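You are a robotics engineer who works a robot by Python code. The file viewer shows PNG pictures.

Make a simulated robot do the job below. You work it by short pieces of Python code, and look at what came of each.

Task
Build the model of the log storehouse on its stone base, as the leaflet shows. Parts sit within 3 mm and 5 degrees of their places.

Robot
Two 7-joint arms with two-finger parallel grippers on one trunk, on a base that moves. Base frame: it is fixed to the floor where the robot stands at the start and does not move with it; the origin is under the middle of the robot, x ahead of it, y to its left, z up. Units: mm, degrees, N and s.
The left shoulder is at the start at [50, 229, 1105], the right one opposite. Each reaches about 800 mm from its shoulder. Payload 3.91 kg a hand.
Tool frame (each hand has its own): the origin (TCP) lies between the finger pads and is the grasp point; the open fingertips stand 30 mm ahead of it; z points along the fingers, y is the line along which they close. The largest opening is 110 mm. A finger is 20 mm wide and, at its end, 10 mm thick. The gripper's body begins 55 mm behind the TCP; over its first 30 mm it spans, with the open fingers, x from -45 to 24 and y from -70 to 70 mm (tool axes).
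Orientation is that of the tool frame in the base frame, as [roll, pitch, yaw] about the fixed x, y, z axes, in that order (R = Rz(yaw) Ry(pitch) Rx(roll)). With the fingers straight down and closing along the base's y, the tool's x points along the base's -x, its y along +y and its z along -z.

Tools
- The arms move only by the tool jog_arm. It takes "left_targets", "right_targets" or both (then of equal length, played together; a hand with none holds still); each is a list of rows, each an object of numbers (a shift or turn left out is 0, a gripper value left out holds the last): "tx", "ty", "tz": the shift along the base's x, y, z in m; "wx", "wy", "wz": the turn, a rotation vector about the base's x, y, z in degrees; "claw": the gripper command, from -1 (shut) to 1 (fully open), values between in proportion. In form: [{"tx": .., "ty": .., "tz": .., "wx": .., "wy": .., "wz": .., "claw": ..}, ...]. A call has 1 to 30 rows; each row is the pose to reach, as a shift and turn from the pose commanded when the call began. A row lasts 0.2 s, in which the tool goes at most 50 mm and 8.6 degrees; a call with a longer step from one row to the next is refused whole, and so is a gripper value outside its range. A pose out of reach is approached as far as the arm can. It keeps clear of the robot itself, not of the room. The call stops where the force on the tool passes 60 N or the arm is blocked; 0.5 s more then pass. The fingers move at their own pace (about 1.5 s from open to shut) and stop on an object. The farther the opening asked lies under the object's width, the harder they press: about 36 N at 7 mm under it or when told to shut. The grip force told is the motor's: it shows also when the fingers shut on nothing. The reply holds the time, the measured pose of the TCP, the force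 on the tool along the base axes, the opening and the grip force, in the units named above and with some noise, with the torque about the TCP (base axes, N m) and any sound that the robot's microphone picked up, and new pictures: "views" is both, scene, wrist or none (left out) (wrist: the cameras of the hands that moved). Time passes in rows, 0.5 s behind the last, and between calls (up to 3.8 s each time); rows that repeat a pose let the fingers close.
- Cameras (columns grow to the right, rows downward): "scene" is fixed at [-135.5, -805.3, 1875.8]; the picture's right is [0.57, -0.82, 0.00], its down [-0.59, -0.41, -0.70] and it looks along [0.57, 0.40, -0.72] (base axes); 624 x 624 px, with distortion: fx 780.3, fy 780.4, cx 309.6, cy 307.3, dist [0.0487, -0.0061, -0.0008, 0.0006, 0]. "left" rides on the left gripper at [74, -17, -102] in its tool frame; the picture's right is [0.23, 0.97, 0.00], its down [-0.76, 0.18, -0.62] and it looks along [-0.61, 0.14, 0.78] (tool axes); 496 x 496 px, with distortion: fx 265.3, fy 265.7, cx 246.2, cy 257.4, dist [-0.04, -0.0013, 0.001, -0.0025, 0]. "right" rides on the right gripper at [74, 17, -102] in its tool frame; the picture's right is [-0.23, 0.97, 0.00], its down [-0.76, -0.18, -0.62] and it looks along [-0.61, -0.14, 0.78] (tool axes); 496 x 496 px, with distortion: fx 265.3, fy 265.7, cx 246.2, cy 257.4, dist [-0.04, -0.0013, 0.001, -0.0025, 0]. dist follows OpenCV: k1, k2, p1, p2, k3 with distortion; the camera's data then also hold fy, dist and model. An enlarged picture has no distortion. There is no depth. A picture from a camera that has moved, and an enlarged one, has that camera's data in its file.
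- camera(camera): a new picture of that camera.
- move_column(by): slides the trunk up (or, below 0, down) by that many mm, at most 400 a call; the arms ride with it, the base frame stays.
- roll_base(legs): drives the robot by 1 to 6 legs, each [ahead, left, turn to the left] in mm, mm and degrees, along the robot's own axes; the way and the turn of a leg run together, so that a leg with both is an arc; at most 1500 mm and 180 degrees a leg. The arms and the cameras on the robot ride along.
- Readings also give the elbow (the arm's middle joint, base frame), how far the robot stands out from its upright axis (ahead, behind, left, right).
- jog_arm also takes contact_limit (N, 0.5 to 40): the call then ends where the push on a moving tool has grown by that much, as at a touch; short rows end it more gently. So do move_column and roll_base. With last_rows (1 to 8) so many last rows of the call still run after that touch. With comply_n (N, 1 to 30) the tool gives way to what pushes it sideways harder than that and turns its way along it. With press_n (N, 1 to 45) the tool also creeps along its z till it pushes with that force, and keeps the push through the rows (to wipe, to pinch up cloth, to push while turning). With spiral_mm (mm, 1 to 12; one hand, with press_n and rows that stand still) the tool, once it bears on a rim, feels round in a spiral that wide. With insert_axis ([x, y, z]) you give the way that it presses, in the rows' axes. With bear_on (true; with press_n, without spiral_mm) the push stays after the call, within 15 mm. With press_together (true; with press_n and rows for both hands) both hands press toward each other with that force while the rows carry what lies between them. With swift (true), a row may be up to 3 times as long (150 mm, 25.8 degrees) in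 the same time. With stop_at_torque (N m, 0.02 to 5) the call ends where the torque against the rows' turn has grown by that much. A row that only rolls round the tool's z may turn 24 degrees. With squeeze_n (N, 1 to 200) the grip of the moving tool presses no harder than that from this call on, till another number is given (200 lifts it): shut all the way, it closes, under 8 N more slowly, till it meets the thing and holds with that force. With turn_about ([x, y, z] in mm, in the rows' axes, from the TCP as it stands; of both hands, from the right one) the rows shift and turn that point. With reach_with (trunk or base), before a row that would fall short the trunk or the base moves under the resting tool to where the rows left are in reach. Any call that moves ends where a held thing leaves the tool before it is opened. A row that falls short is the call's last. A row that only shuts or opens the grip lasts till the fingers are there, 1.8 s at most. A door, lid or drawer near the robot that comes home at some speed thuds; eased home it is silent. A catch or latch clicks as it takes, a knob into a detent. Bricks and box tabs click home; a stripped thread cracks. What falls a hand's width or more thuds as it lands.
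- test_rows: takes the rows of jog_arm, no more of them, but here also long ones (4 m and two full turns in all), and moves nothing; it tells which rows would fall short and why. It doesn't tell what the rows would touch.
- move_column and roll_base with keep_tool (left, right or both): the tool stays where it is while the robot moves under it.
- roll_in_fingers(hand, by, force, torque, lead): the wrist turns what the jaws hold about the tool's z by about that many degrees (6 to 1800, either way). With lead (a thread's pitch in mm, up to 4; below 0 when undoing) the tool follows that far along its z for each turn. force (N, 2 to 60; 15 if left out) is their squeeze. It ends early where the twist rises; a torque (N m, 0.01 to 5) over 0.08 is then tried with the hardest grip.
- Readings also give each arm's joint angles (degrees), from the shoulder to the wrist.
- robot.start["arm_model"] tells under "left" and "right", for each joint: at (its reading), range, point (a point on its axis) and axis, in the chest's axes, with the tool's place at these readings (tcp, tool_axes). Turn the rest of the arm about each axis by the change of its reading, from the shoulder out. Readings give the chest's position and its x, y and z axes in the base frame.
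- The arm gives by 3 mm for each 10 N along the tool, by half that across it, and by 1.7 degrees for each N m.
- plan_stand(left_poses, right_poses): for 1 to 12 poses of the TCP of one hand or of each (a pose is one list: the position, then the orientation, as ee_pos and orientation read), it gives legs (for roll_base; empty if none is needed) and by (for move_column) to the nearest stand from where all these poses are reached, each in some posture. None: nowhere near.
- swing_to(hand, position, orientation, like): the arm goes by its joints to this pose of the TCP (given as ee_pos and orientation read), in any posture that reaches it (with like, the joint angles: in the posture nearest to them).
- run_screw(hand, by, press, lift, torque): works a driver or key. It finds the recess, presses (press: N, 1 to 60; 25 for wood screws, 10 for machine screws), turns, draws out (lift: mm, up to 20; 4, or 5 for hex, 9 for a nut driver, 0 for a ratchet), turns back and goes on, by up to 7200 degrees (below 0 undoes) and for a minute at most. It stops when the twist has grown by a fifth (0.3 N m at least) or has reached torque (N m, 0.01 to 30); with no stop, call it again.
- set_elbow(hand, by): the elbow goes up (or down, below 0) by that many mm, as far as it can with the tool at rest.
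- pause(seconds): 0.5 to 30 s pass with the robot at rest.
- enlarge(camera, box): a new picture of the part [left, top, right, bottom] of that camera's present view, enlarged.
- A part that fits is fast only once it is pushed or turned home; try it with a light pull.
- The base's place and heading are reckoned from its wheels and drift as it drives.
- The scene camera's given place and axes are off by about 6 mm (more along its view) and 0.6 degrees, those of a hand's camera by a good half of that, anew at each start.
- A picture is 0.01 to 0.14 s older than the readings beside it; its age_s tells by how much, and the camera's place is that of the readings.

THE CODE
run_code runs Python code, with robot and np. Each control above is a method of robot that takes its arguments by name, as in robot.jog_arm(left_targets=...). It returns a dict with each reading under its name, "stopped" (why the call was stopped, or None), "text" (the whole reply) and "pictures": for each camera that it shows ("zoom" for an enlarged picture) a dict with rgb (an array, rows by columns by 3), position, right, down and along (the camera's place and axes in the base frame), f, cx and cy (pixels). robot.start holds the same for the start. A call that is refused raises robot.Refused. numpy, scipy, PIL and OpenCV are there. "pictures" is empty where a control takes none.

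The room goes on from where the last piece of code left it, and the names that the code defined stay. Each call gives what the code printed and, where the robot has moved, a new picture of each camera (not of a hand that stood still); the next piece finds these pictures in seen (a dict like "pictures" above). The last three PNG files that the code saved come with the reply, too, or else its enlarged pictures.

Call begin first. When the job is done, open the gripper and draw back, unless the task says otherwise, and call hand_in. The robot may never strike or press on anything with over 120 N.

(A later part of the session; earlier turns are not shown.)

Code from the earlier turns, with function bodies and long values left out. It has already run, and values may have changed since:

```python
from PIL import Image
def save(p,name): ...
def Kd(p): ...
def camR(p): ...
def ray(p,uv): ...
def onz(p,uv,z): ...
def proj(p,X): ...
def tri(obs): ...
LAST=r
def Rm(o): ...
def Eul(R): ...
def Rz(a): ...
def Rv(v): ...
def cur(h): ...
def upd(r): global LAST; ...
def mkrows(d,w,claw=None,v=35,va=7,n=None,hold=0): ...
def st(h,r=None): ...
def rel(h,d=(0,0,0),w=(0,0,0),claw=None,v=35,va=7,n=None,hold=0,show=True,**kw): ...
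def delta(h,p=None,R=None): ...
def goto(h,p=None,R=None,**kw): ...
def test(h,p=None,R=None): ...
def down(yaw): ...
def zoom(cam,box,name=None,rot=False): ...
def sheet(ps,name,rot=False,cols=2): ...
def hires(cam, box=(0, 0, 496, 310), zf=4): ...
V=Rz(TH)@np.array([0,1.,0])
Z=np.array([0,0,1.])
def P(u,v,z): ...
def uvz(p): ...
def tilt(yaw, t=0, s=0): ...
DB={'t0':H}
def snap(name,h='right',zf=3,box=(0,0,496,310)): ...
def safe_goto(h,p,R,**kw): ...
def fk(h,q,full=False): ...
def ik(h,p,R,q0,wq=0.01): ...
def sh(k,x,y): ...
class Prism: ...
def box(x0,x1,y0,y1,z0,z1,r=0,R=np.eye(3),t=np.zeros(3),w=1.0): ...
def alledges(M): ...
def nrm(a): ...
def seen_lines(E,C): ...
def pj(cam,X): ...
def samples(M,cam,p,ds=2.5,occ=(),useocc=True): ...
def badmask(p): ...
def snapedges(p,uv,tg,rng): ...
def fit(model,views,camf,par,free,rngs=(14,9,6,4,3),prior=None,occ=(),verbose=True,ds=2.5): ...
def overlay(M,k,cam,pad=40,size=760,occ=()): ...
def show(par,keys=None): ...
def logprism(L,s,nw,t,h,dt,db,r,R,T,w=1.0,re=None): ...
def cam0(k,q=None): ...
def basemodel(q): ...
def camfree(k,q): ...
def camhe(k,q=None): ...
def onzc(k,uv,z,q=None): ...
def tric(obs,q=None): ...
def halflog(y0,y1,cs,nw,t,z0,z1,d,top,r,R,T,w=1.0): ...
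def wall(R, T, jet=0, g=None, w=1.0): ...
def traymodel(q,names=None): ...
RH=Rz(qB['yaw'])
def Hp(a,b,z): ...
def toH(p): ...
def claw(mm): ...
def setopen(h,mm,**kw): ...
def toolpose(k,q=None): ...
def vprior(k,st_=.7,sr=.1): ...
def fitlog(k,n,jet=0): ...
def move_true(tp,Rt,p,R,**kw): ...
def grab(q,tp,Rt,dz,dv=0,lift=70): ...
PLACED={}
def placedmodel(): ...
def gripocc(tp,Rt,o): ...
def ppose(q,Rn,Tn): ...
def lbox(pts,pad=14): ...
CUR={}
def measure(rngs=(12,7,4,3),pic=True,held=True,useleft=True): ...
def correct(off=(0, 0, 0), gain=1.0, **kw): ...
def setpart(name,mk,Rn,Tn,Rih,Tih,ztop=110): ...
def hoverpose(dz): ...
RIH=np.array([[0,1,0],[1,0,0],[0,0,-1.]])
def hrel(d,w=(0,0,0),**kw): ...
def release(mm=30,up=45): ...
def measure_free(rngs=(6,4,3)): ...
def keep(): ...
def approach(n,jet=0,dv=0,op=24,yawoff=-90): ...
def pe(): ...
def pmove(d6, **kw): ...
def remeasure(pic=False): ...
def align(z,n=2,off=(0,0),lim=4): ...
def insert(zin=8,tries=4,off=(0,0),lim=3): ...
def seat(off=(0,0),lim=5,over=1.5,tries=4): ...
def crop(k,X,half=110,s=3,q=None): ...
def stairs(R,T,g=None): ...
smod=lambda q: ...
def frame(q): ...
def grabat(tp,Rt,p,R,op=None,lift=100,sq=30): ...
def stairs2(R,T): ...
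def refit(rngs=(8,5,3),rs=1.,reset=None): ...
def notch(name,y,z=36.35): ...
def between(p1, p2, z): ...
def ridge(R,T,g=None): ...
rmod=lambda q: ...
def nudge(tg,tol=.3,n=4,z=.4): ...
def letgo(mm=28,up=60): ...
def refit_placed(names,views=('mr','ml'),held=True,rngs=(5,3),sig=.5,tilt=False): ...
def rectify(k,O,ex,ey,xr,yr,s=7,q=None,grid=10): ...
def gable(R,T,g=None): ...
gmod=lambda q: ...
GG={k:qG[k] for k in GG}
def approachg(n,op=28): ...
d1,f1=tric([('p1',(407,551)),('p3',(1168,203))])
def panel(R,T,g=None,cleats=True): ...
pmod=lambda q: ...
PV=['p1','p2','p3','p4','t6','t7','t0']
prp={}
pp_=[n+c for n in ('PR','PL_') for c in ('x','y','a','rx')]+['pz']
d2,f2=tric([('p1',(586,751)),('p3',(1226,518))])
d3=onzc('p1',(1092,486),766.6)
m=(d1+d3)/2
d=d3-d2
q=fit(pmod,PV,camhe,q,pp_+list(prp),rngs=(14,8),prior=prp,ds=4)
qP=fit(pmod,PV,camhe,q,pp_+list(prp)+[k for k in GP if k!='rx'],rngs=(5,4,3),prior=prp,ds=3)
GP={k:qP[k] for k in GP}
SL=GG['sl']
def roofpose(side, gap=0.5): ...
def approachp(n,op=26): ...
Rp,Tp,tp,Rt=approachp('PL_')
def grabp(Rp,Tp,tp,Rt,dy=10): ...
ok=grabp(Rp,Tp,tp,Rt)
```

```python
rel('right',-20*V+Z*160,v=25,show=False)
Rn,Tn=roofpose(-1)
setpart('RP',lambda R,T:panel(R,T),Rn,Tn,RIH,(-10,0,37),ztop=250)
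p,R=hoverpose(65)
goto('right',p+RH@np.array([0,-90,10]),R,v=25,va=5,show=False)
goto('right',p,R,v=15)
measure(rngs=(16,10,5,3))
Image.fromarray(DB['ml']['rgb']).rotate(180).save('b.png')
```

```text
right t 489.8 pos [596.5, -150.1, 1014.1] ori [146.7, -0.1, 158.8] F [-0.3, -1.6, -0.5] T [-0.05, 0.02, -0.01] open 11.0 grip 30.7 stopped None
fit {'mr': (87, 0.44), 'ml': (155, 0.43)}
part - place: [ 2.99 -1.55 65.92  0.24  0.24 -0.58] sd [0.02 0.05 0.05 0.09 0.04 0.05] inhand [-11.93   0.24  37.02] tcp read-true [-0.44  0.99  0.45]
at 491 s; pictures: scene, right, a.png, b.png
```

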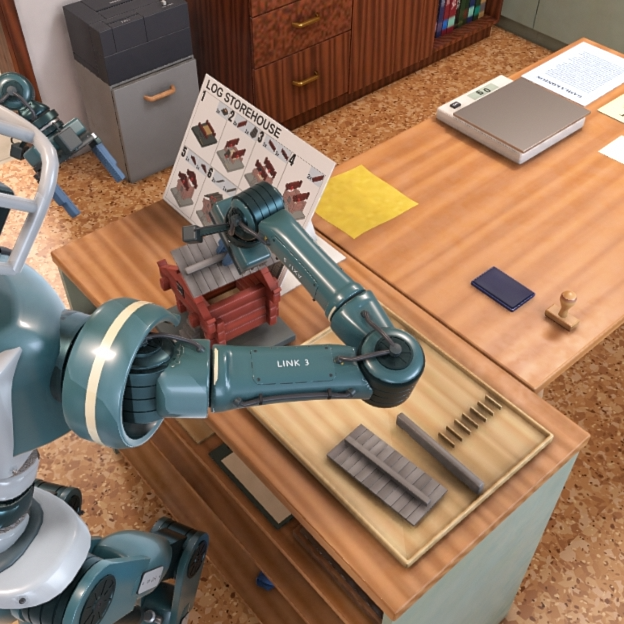

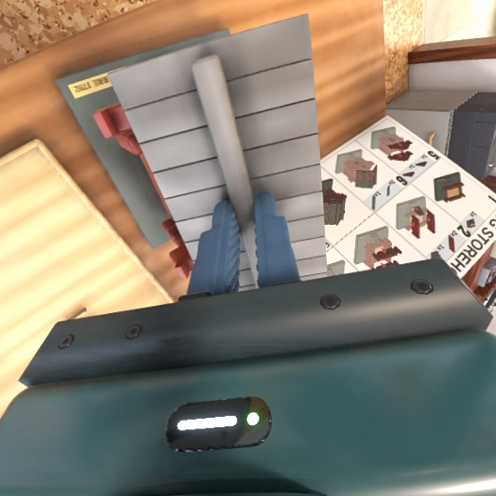

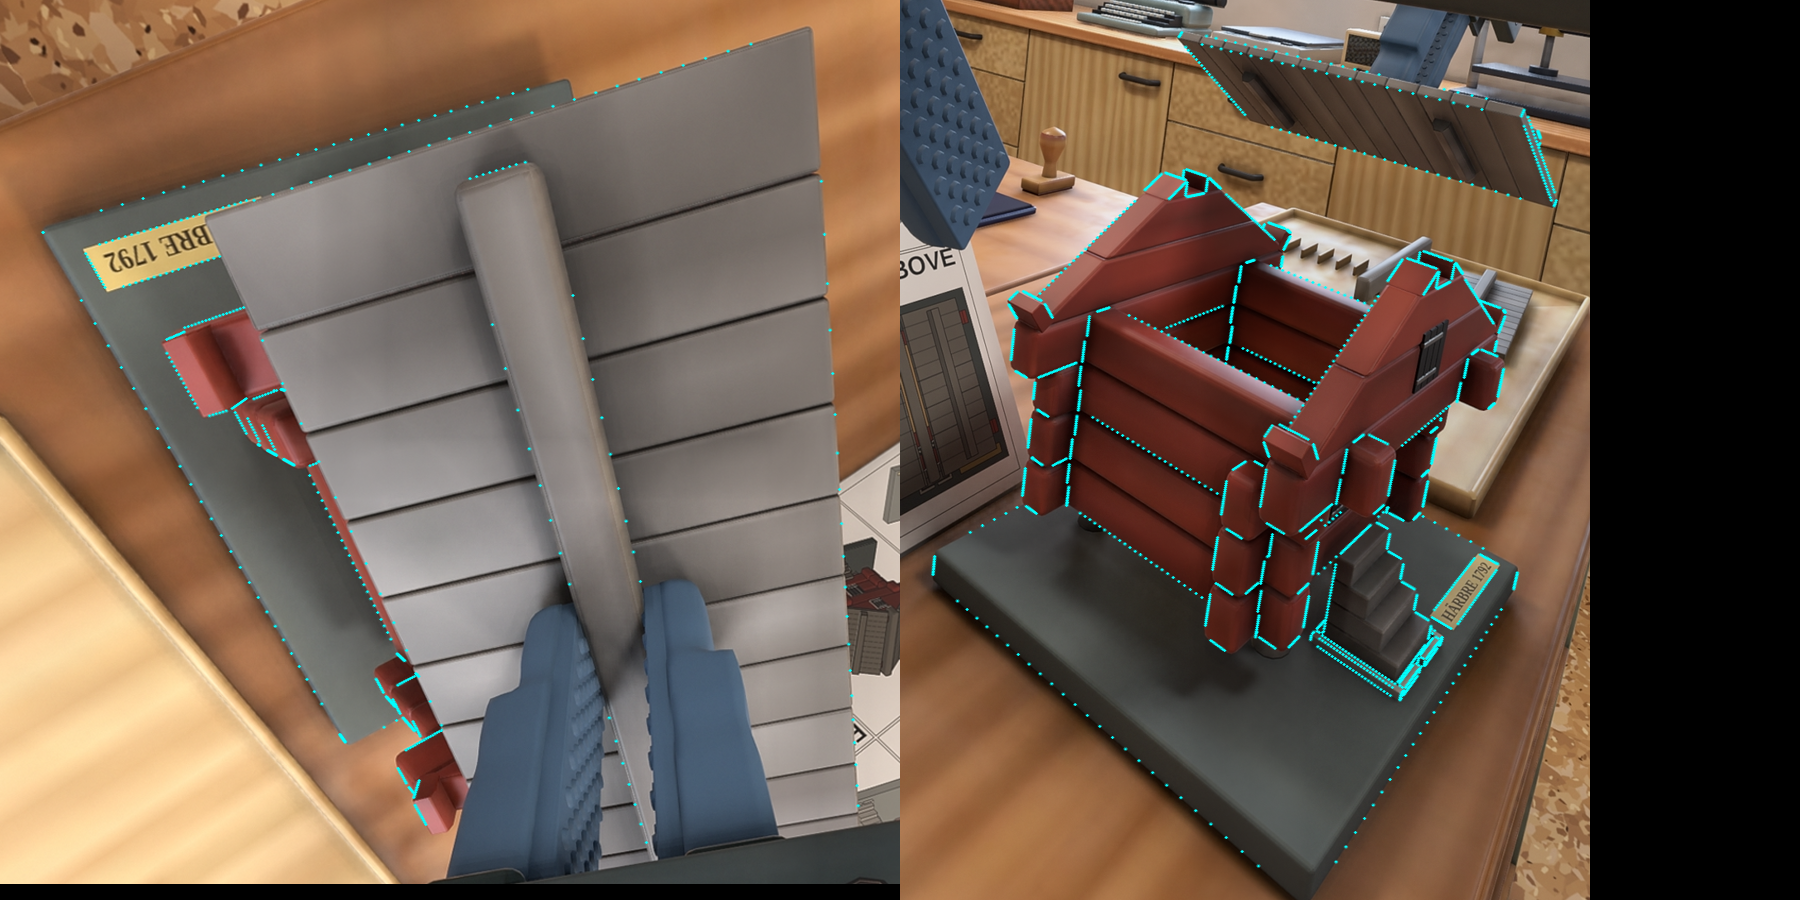

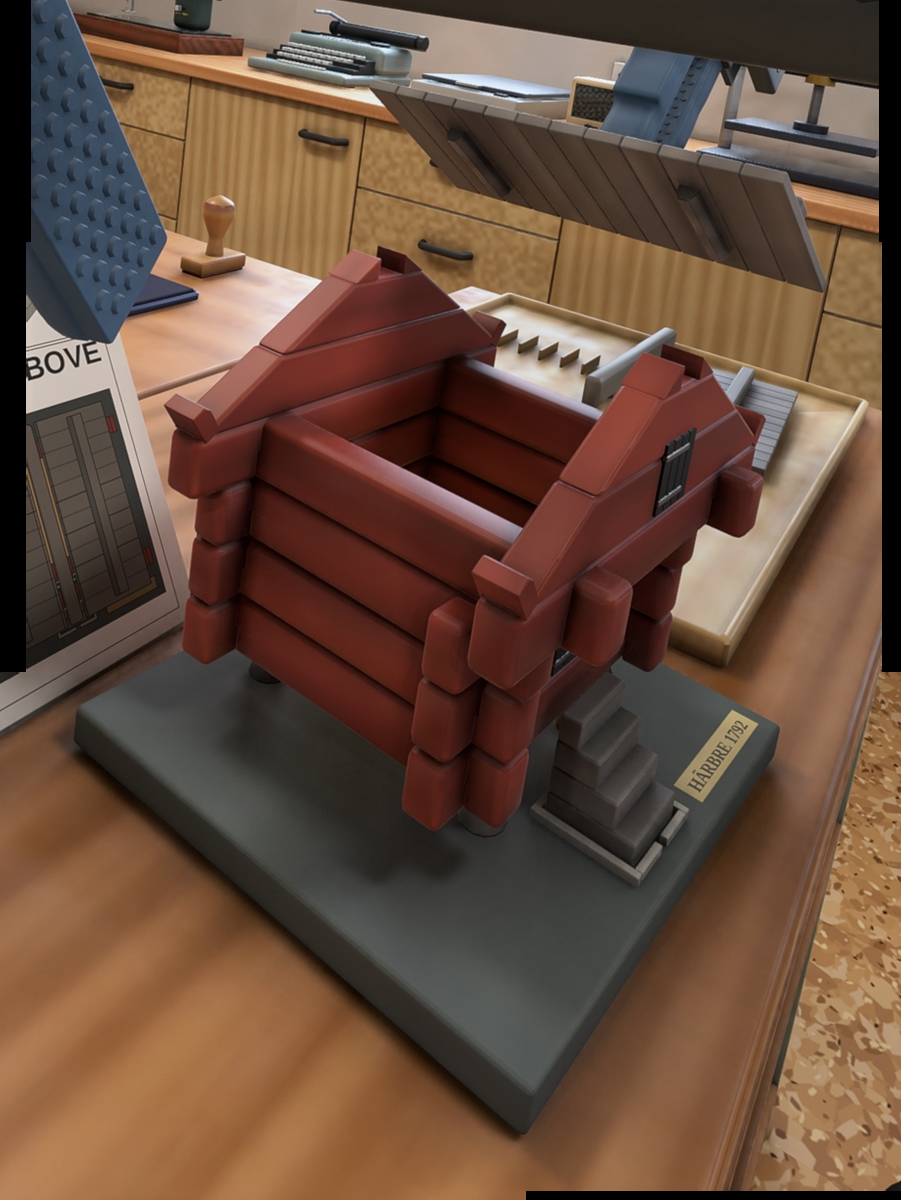

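```python
Rp,Tp=CUR['Rp'],CUR['Tp']
DB['ml2']=hires('left',(150,200,300,290),6);qq=dict(CUR['q']);qq.update({'ml2'+k[2:]:v for k,v in CUR['q'].items() if k.startswith('ml')})
sheet([rectify('ml2',Tp,Rp[:,1],Rp[:,0],(-100,100),(-50,50),s=7,q=qq),rectify('ml2',Tp-7*Rp[:,2],Rp[:,1],Rp[:,0],(-100,100),(-50,50),s=7,q=qq)],'a.png',cols=1)
im=DB['ml2']['rgb'];Image.fromarray((255*(im/255.)**.55).astype(np.uint8)).rotate(180).resize((im.shape[1]*2,im.shape[0]*2),Image.BICUBIC).save('b.png')
```

```text
at 491 s; pictures: a.png, b.png
```

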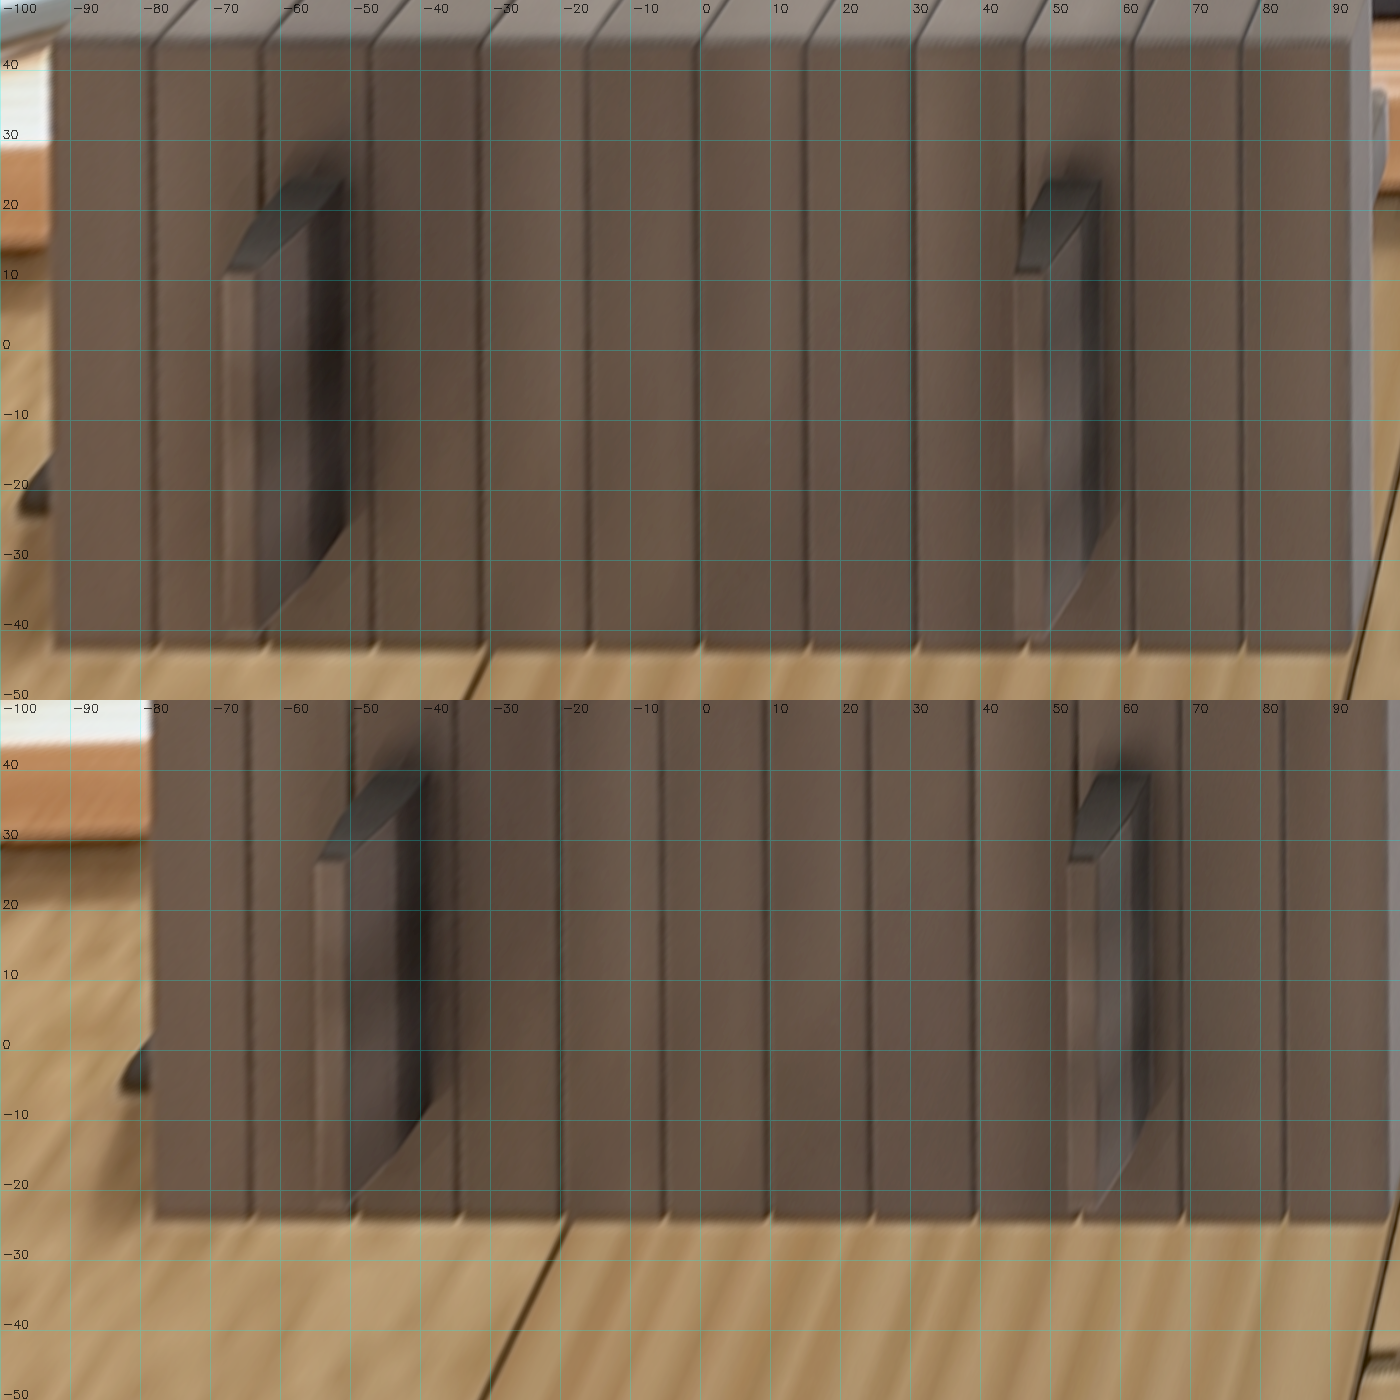

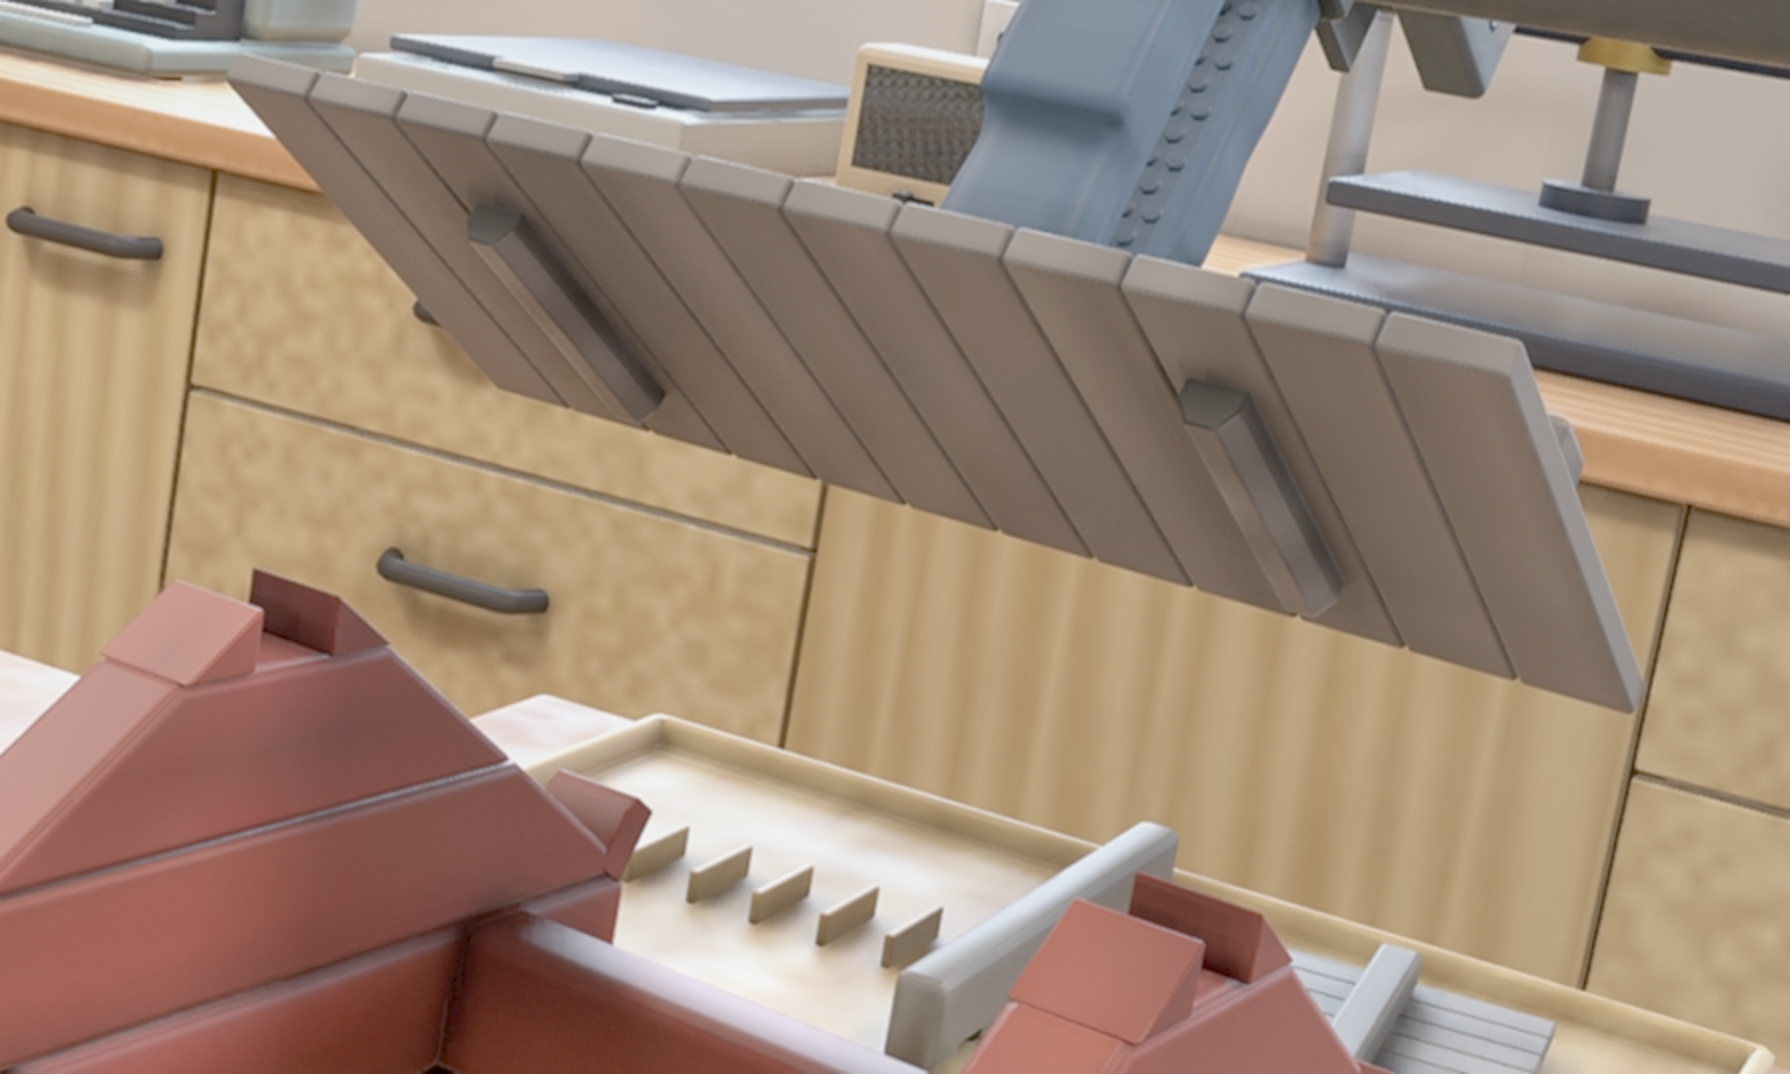

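```python
GP.update(c0=49.5,c1=57.7,cx0=-24.5,cx1=24.5,ch=6.5,cr=-1)
def slopevec(side):
    s,c=np.sin(np.radians(SL)),np.cos(np.radians(SL));return np.array([0,side*s,c]),np.array([0,-side*c,s])  # normal, up-slope
def perr(side,x=None):
    x=pe() if x is None else x;n,u=slopevec(side);return np.array([x[0],x[:3]@u,x[:3]@n,*x[3:]])
def rgo(side,up,h,x=None,lim=3,step=4,pic=False):
    n,u=slopevec(side);tg=np.r_[up*u+h*n,0,0,0];x=pe() if x is None else x;d=tg-x
    r=pmove(d,n=max(2,int(np.linalg.norm(d[:3])/step)),contact_limit=lim,show=False);e=remeasure(pic)
    print('   along, up-slope, normal:',perr(side),'F',RH.T@np.array(LAST['right_mean force']));return e if r['stopped'] else tg+.6*(e-tg)
x=rgo(-1,2,32,step=8);x=rgo(-1,1.8,15,x);x=rgo(-1,1.8,13,x,pic=True)
```

```text
fit {'mr': (90, 0.4), 'ml': (154, 0.36)}
part - place: [ -1.72 -14.13  27.42  -0.18  -0.05  -0.14] sd [0.02 0.05 0.05 0.08 0.04 0.05] inhand [-11.93   0.23  36.91] tcp read-true [-1.59  1.92  0.66]
   along, up-slope, normal: [-1.72  3.29 30.67 -0.18 -0.05 -0.14] F [-0.01  0.23 -0.54]
fit {'mr': (90, 0.39), 'ml': (150, 0.57)}
part - place: [ 0.25 -6.6  13.2  -0.24  0.01  0.38] sd [0.02 0.05 0.05 0.09 0.04 0.05] inhand [-11.94   0.22  36.88] tcp read-true [0.37 0.8  0.28]
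   along, up-slope, normal: [ 0.25  1.76 14.65 -0.24  0.01  0.38] F [ 0.11 -0.07 -0.74]
fit {'mr': (90, 0.24), 'ml': (149, 0.45)}
part - place: [-0.54 -5.61 12.2  -0.07  0.05  0.14] sd [0.02 0.05 0.05 0.08 0.04 0.04] inhand [-11.92   0.18  36.66] tcp read-true [0.71 0.87 0.27]
   along, up-slope, normal: [-0.54  2.03 13.28 -0.07  0.05  0.14] F [-0.01 -0.4  -0.63]
at 497 s; pictures: scene, right, a.png
```

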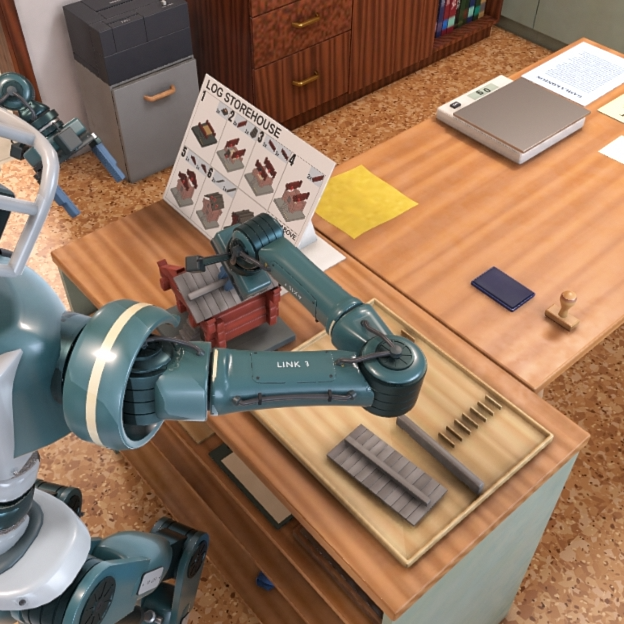

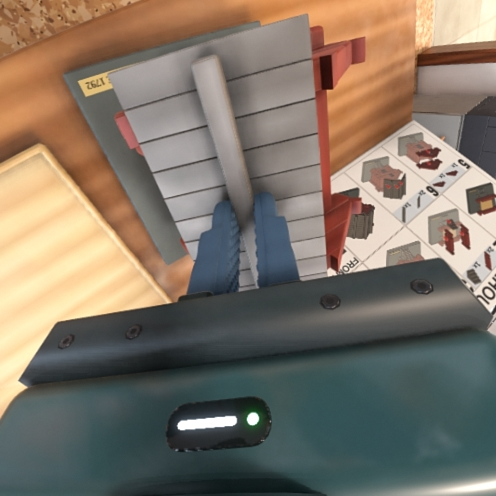

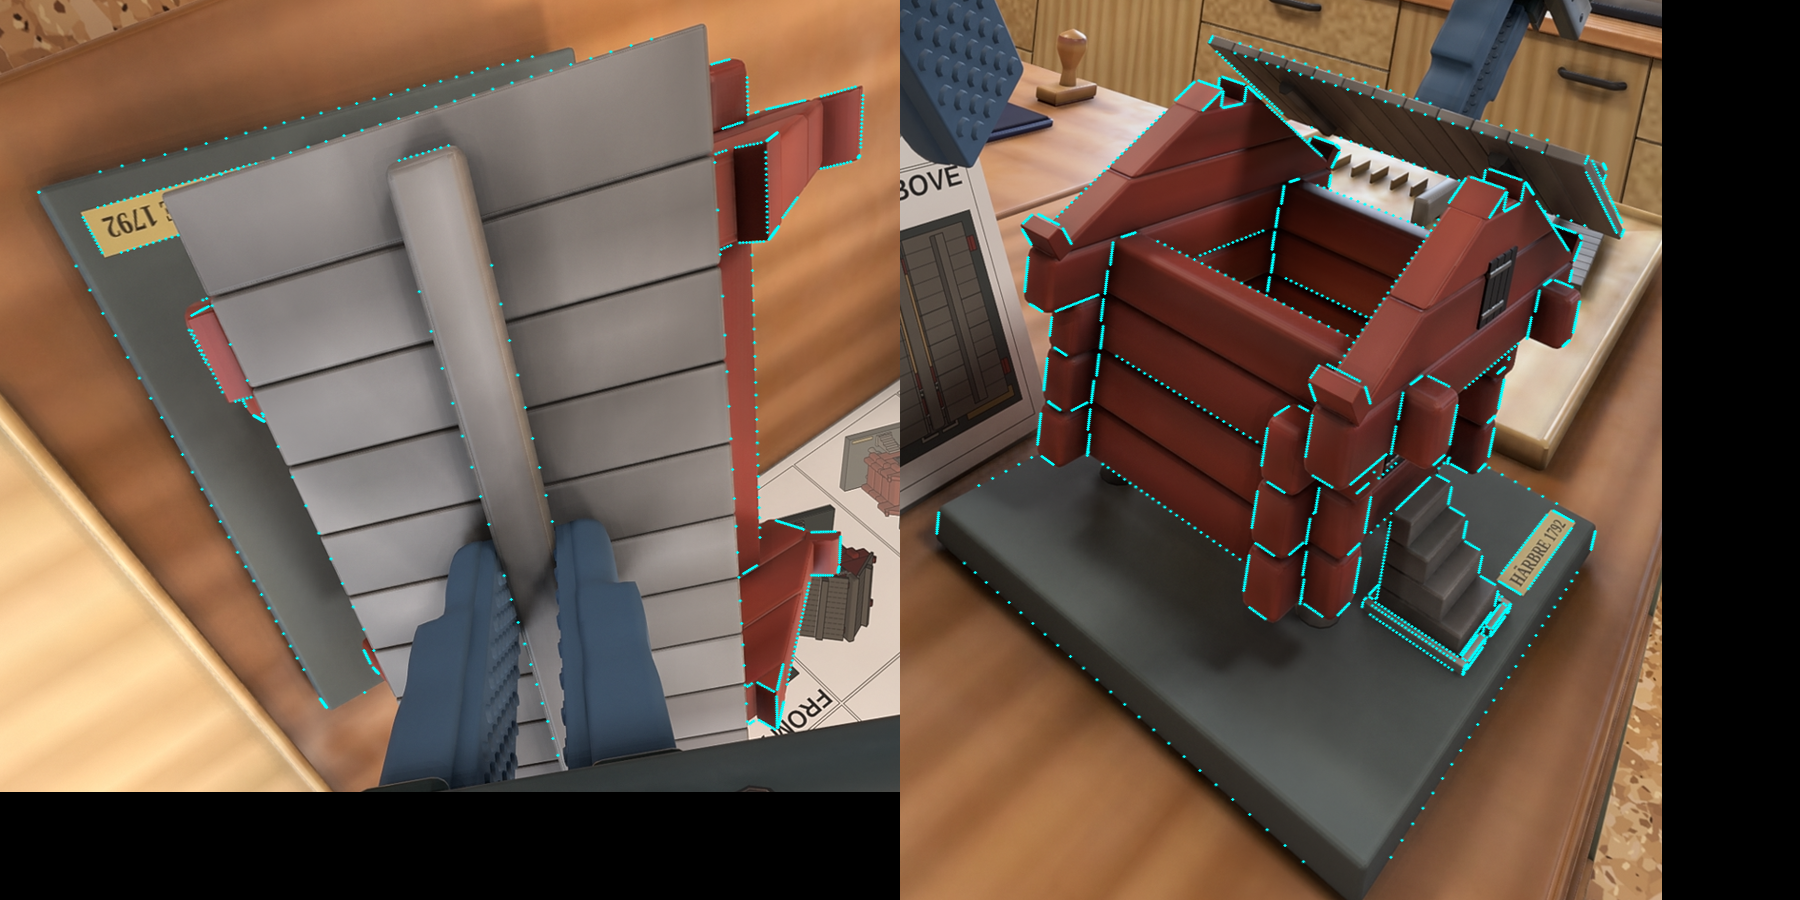

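```python
x=rgo(-1,1.5,3.5,x,step=1.5,lim=2.5);x=rgo(-1,.4,.4,x,step=.7,lim=2.5,pic=True)
```

```text
fit {'mr': (90, 0.28), 'ml': (125, 0.43)}
part - place: [ 0.53 -1.33  2.45 -0.15  0.08  0.11] sd [0.02 0.05 0.06 0.09 0.05 0.05] inhand [-11.92   0.19  36.71] tcp read-true [-0.78  2.25  1.38]
   along, up-slope, normal: [ 0.53  0.24  2.78 -0.15  0.08  0.11] F [-0.11  0.43  0.13]
right t 501.0 pos [594.2, -147.4, 949.1] ori [146.8, 0.2, 159.5] F [-0.8, -0.8, 0.0] T [-0.02, 0.07, 0.01] open 11.0 grip 30.4 stopped stopped in row 3 (right hand): the force on the tool changed by as much as was asked; the commanded pose now lies on the row's line, as far along as the tool got
fit {'mr': (90, 0.16), 'ml': (121, 0.55)}
part - place: [-0.19  0.08  1.12  0.05 -0.02  0.14] sd [0.02 0.05 0.05 0.09 0.05 0.05] inhand [-11.94   0.17  36.37] tcp read-true [-0.32  1.36  0.63]
   along, up-slope, normal: [-0.19  0.69  0.89  0.05 -0.02  0.14] F [-0.17 -0.37  0.06]
at 502 s; pictures: scene, right, a.png
```

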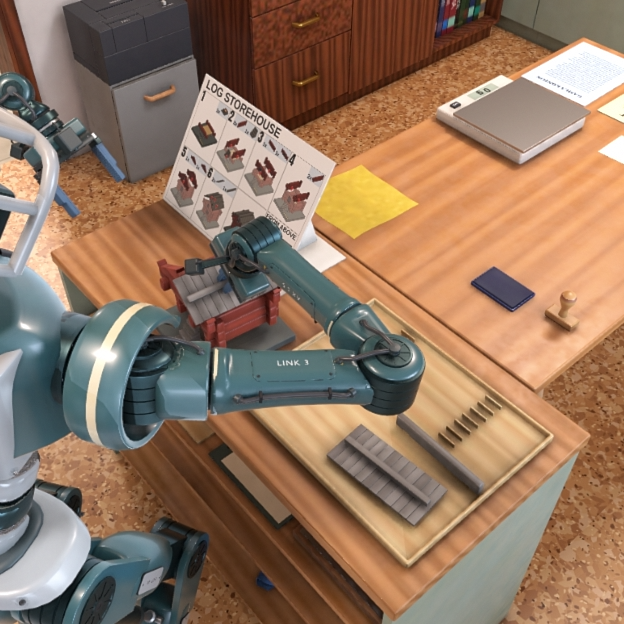

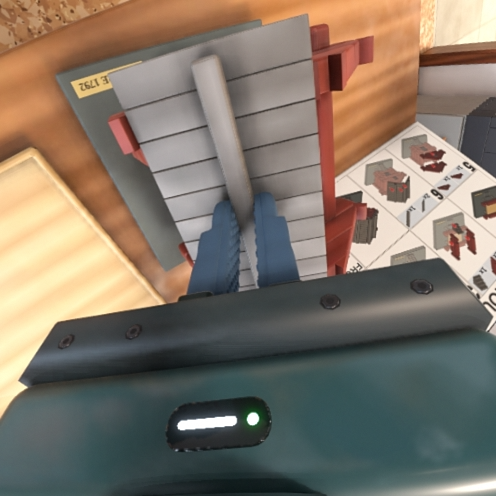

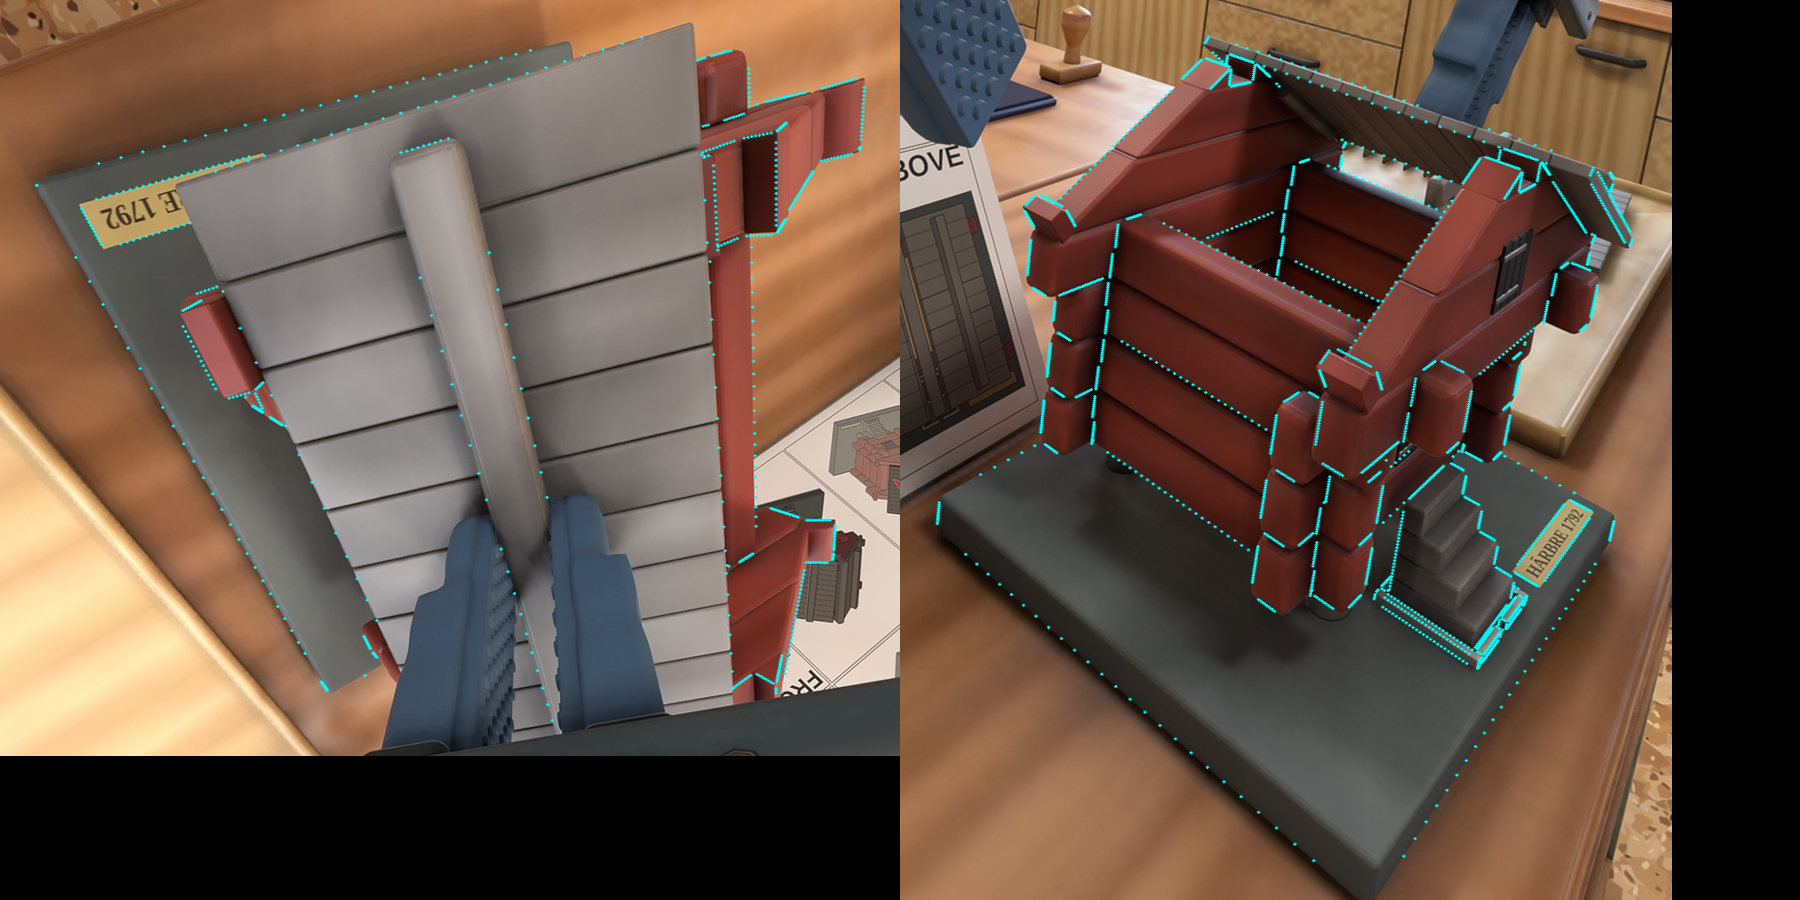

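```python
setopen('right',22)
n,u=slopevec(-1);hrel(n*55,v=8,contact_limit=4)
measure(rngs=(8,5,3),held=False);print(perr(-1));keep()
refit_placed(['S2R','S2L','BG','FG'],held=False,tilt=True)
```

```text
right t 502.5 pos [594.3, -147.4, 949.2] ori [146.8, 0.2, 159.5] F [0.1, 0.4, 0.8] T [0.01, -0.01, 0.02] open 22.0 grip 0.0 stopped None
right t 505.2 pos [583.6, -176.1, 994.9] ori [146.8, 0.2, 159.5] F [-0.5, 0.1, -0.5] T [0.01, 0.0, -0.02] open 22.0 grip 0.0 stopped None
fit {'mr': (118, 0.28), 'ml': (146, 0.45)}
part - place: [-0.07 -0.45  0.8  -0.18  0.12 -0.23] sd [0.03 0.05 0.05 0.08 0.05 0.05] inhand [-11.94   0.17  36.37] tcp read-true [0.62 1.75 0.28]
[-0.07  0.07  0.92 -0.18  0.12 -0.23]
fit {'mr': (512, 0.19), 'ml': (1044, 0.26)}
S2R moved [ 0.01 -0.04 -0.03 -0.22 -0.08 -0.09] now [ -0.06 -55.61  73.81] [-0.04  0.3  89.41]
S2L moved [ 0.05 -0.19 -0.03 -0.25  0.25 -0.06] now [ 0.71 54.39 73.61] [-0.02 -0.24 89.39]
BG moved [ 0.06  0.09  0.02 -0.11  0.2   0.08] now [55.48 -0.77 97.71] [ 0.12  0.1  -0.06]
FG moved [ 0.17  0.54 -0.18 -0.33 -0.15 -0.11] now [-79.63   0.73  97.47] [ 0.03  0.01 -0.13]
at 506 s; pictures: scene, right, a.png
```

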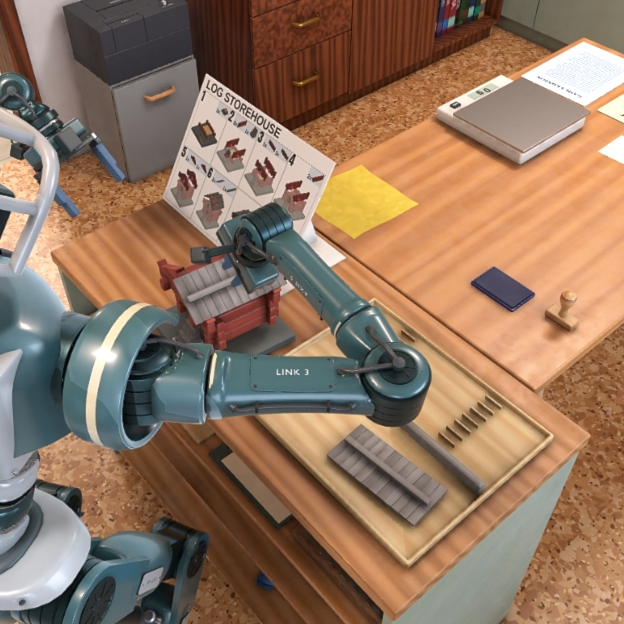

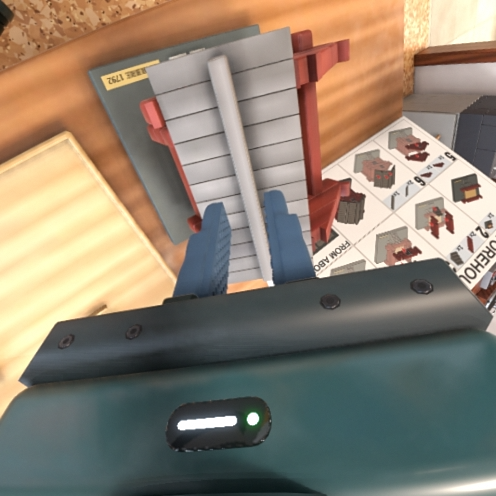

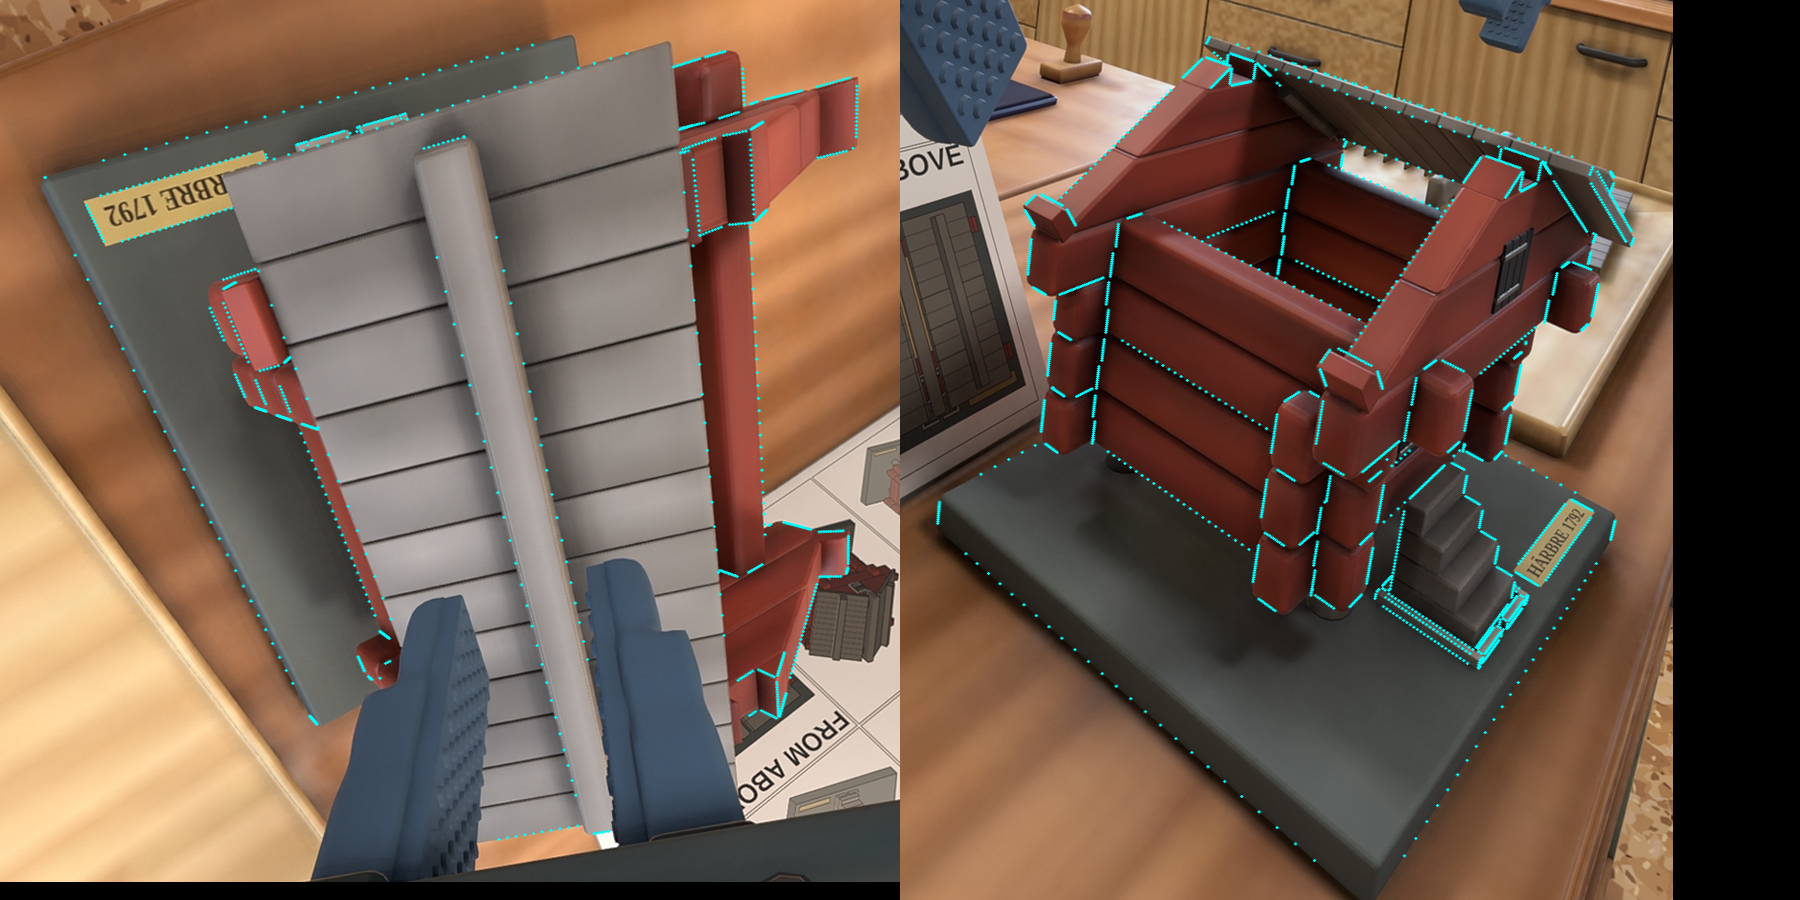

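```python
goto('right',P(650,-250,980),down(-40),v=25,show=False)
r=upd(robot.move_column(by=110));print(r['chest position'],r['trunk travel left (down, up)'],r['stopped'])
if safe_goto('left',[505,135,995],tilt(-62,42)): print(LAST['left_joint angles'],toH(cur('left')[0]))
CUR['ml']={}
Rp,Tp,tp,Rt=approachp('PR');print(LAST['right_joint angles'])
```

```text
[146.2, -91.6, 1235.4] [-455.0, 48.0] None
left t 511.9 pos [501.0, 134.2, 998.5] ori [179.7, 42.0, 117.7] F [0.3, 0.2, 0.0] T [0.0, 0.01, 0.01] open 109.9 grip 0.0 stopped None
[57.0, 59.0, -70.0, 119.2, -90.8, 51.5, 152.5] [-211.33  164.37  231.86]
right t 515.2 pos [532.7, -515.7, 834.3] ori [180.0, -0.1, 80.7] F [0.2, 0.0, -0.6] T [0.0, 0.02, 0.0] open 25.9 grip 0.1 stopped None
g1 tcp uvz [ 641.42 -371.05  835.2 ] ori [179.9  -0.1  80.7] cam in tool [  72.14   16.97 -100.94] chest [145.5, -92.4, 1232.4]
fit {'g1': (124, 0.12)}
{'x': 529.77, 'y': -517.7, 'z': 761.41, 'a': -9.23}
[ 532.2  -517.4   835.09]
[56.6, 95.6, -101.3, 104.0, -99.4, 46.0, -52.6]
at 516 s; pictures: scene, right, left, a.png
```

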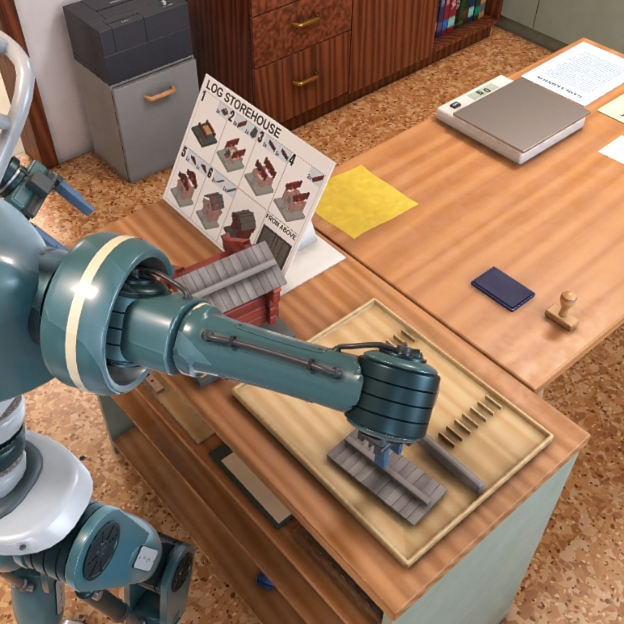

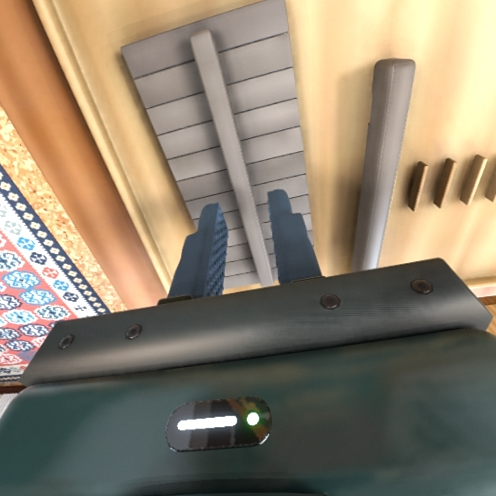

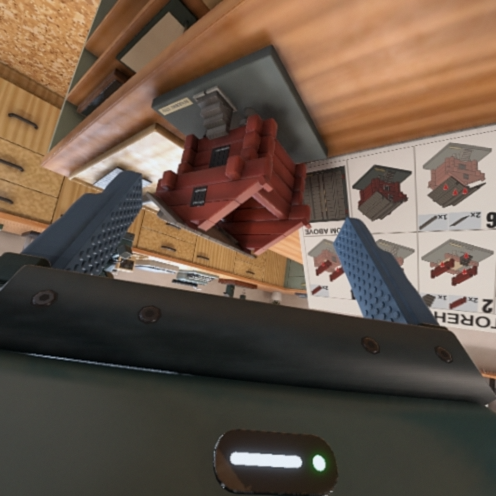

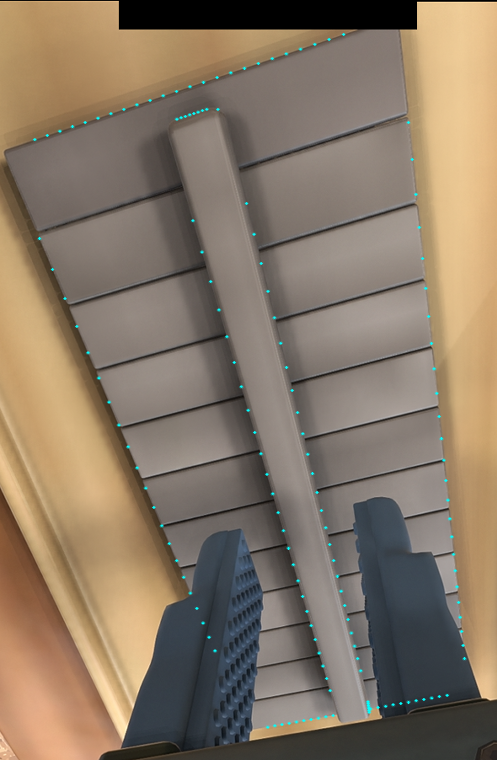

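```python
ok=grabp(Rp,Tp,tp,Rt)
if ok:
    rel('right',(0,0,220),v=25,show=False);print(LAST['right_joint angles'])
    Rn,Tn=roofpose(1);Tn=Tn+Rn[:,2]*.8
    setpart('LP',lambda R,T:panel(R,T),Rn,Tn,RIH,(-11,0,36.6),ztop=230)
    safe_goto('right',Hp(-22,-120,268),down(-20.66),v=25,va=5);print(LAST['right_joint angles'],LAST['right_elbow'])
    safe_goto('right',Hp(-22,60,268),down(-20.66),v=25);print(LAST['right_joint angles'],LAST['right_elbow'])
    p,R=hoverpose(60);print(toH(p),test('right',p,R));print(test('right',*hoverpose(0)))
```

```text
right t 518.3 pos [530.4, -506.2, 804.3] ori [179.9, -0.1, 80.7] F [0.5, 0.0, -0.5] T [-0.05, -0.05, 0.0] open 25.9 grip 0.0 stopped None
right t 520.8 pos [529.8, -507.4, 796.8] ori [179.9, -0.1, 80.7] F [0.5, -0.1, 0.1] T [-0.03, -0.01, -0.02] open 25.9 grip 0.0 stopped stopped in row 10 (right hand): the force on the tool changed by as much as was asked; the commanded pose now lies on the row's line, as far along as the tool got
touch True
right t 521.4 pos [531.0, -507.8, 798.2] ori [179.9, -0.1, 80.7] F [0.3, 0.3, -0.1] T [-0.02, 0.0, -0.01] open 25.9 grip 0.0 stopped None
right t 522.8 pos [531.1, -507.7, 798.3] ori [179.9, -0.1, 80.7] F [-0.5, 0.9, -0.1] T [0.04, 0.0, -0.01] open 11.1 grip 31.3 stopped None
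right t 523.9 pos [531.1, -507.4, 809.5] ori [179.9, -0.1, 80.7] F [-0.3, -0.1, -0.7] T [0.02, 0.01, 0.0] open 11.1 grip 31.6 stopped None
[68.0, 111.9, -77.7, 119.0, -86.9, 78.7, -56.8]
right t 529.9 pos [575.3, -199.6, 1036.2] ori [-179.9, 0.2, 159.4] F [-0.1, 0.8, -0.2] T [0.01, 0.04, -0.01] open 11.1 grip 31.2 stopped None
[72.7, 56.6, -71.1, 121.6, -96.0, 98.7, -80.1] [500.3, -487.0, 1182.7]
right t 531.9 pos [640.7, -29.6, 1031.3] ori [-179.9, 0.2, 159.3] F [-0.8, 0.9, -0.1] T [0.05, -0.03, 0.02] open 11.1 grip 30.9 stopped None
[78.2, 22.9, -75.5, 87.5, -101.6, 99.4, -80.9] [563.6, -314.5, 1177.6]
[-22.77  67.76 241.63] every row is in reach
every row is in reach
at 532 s; pictures: scene, right
```

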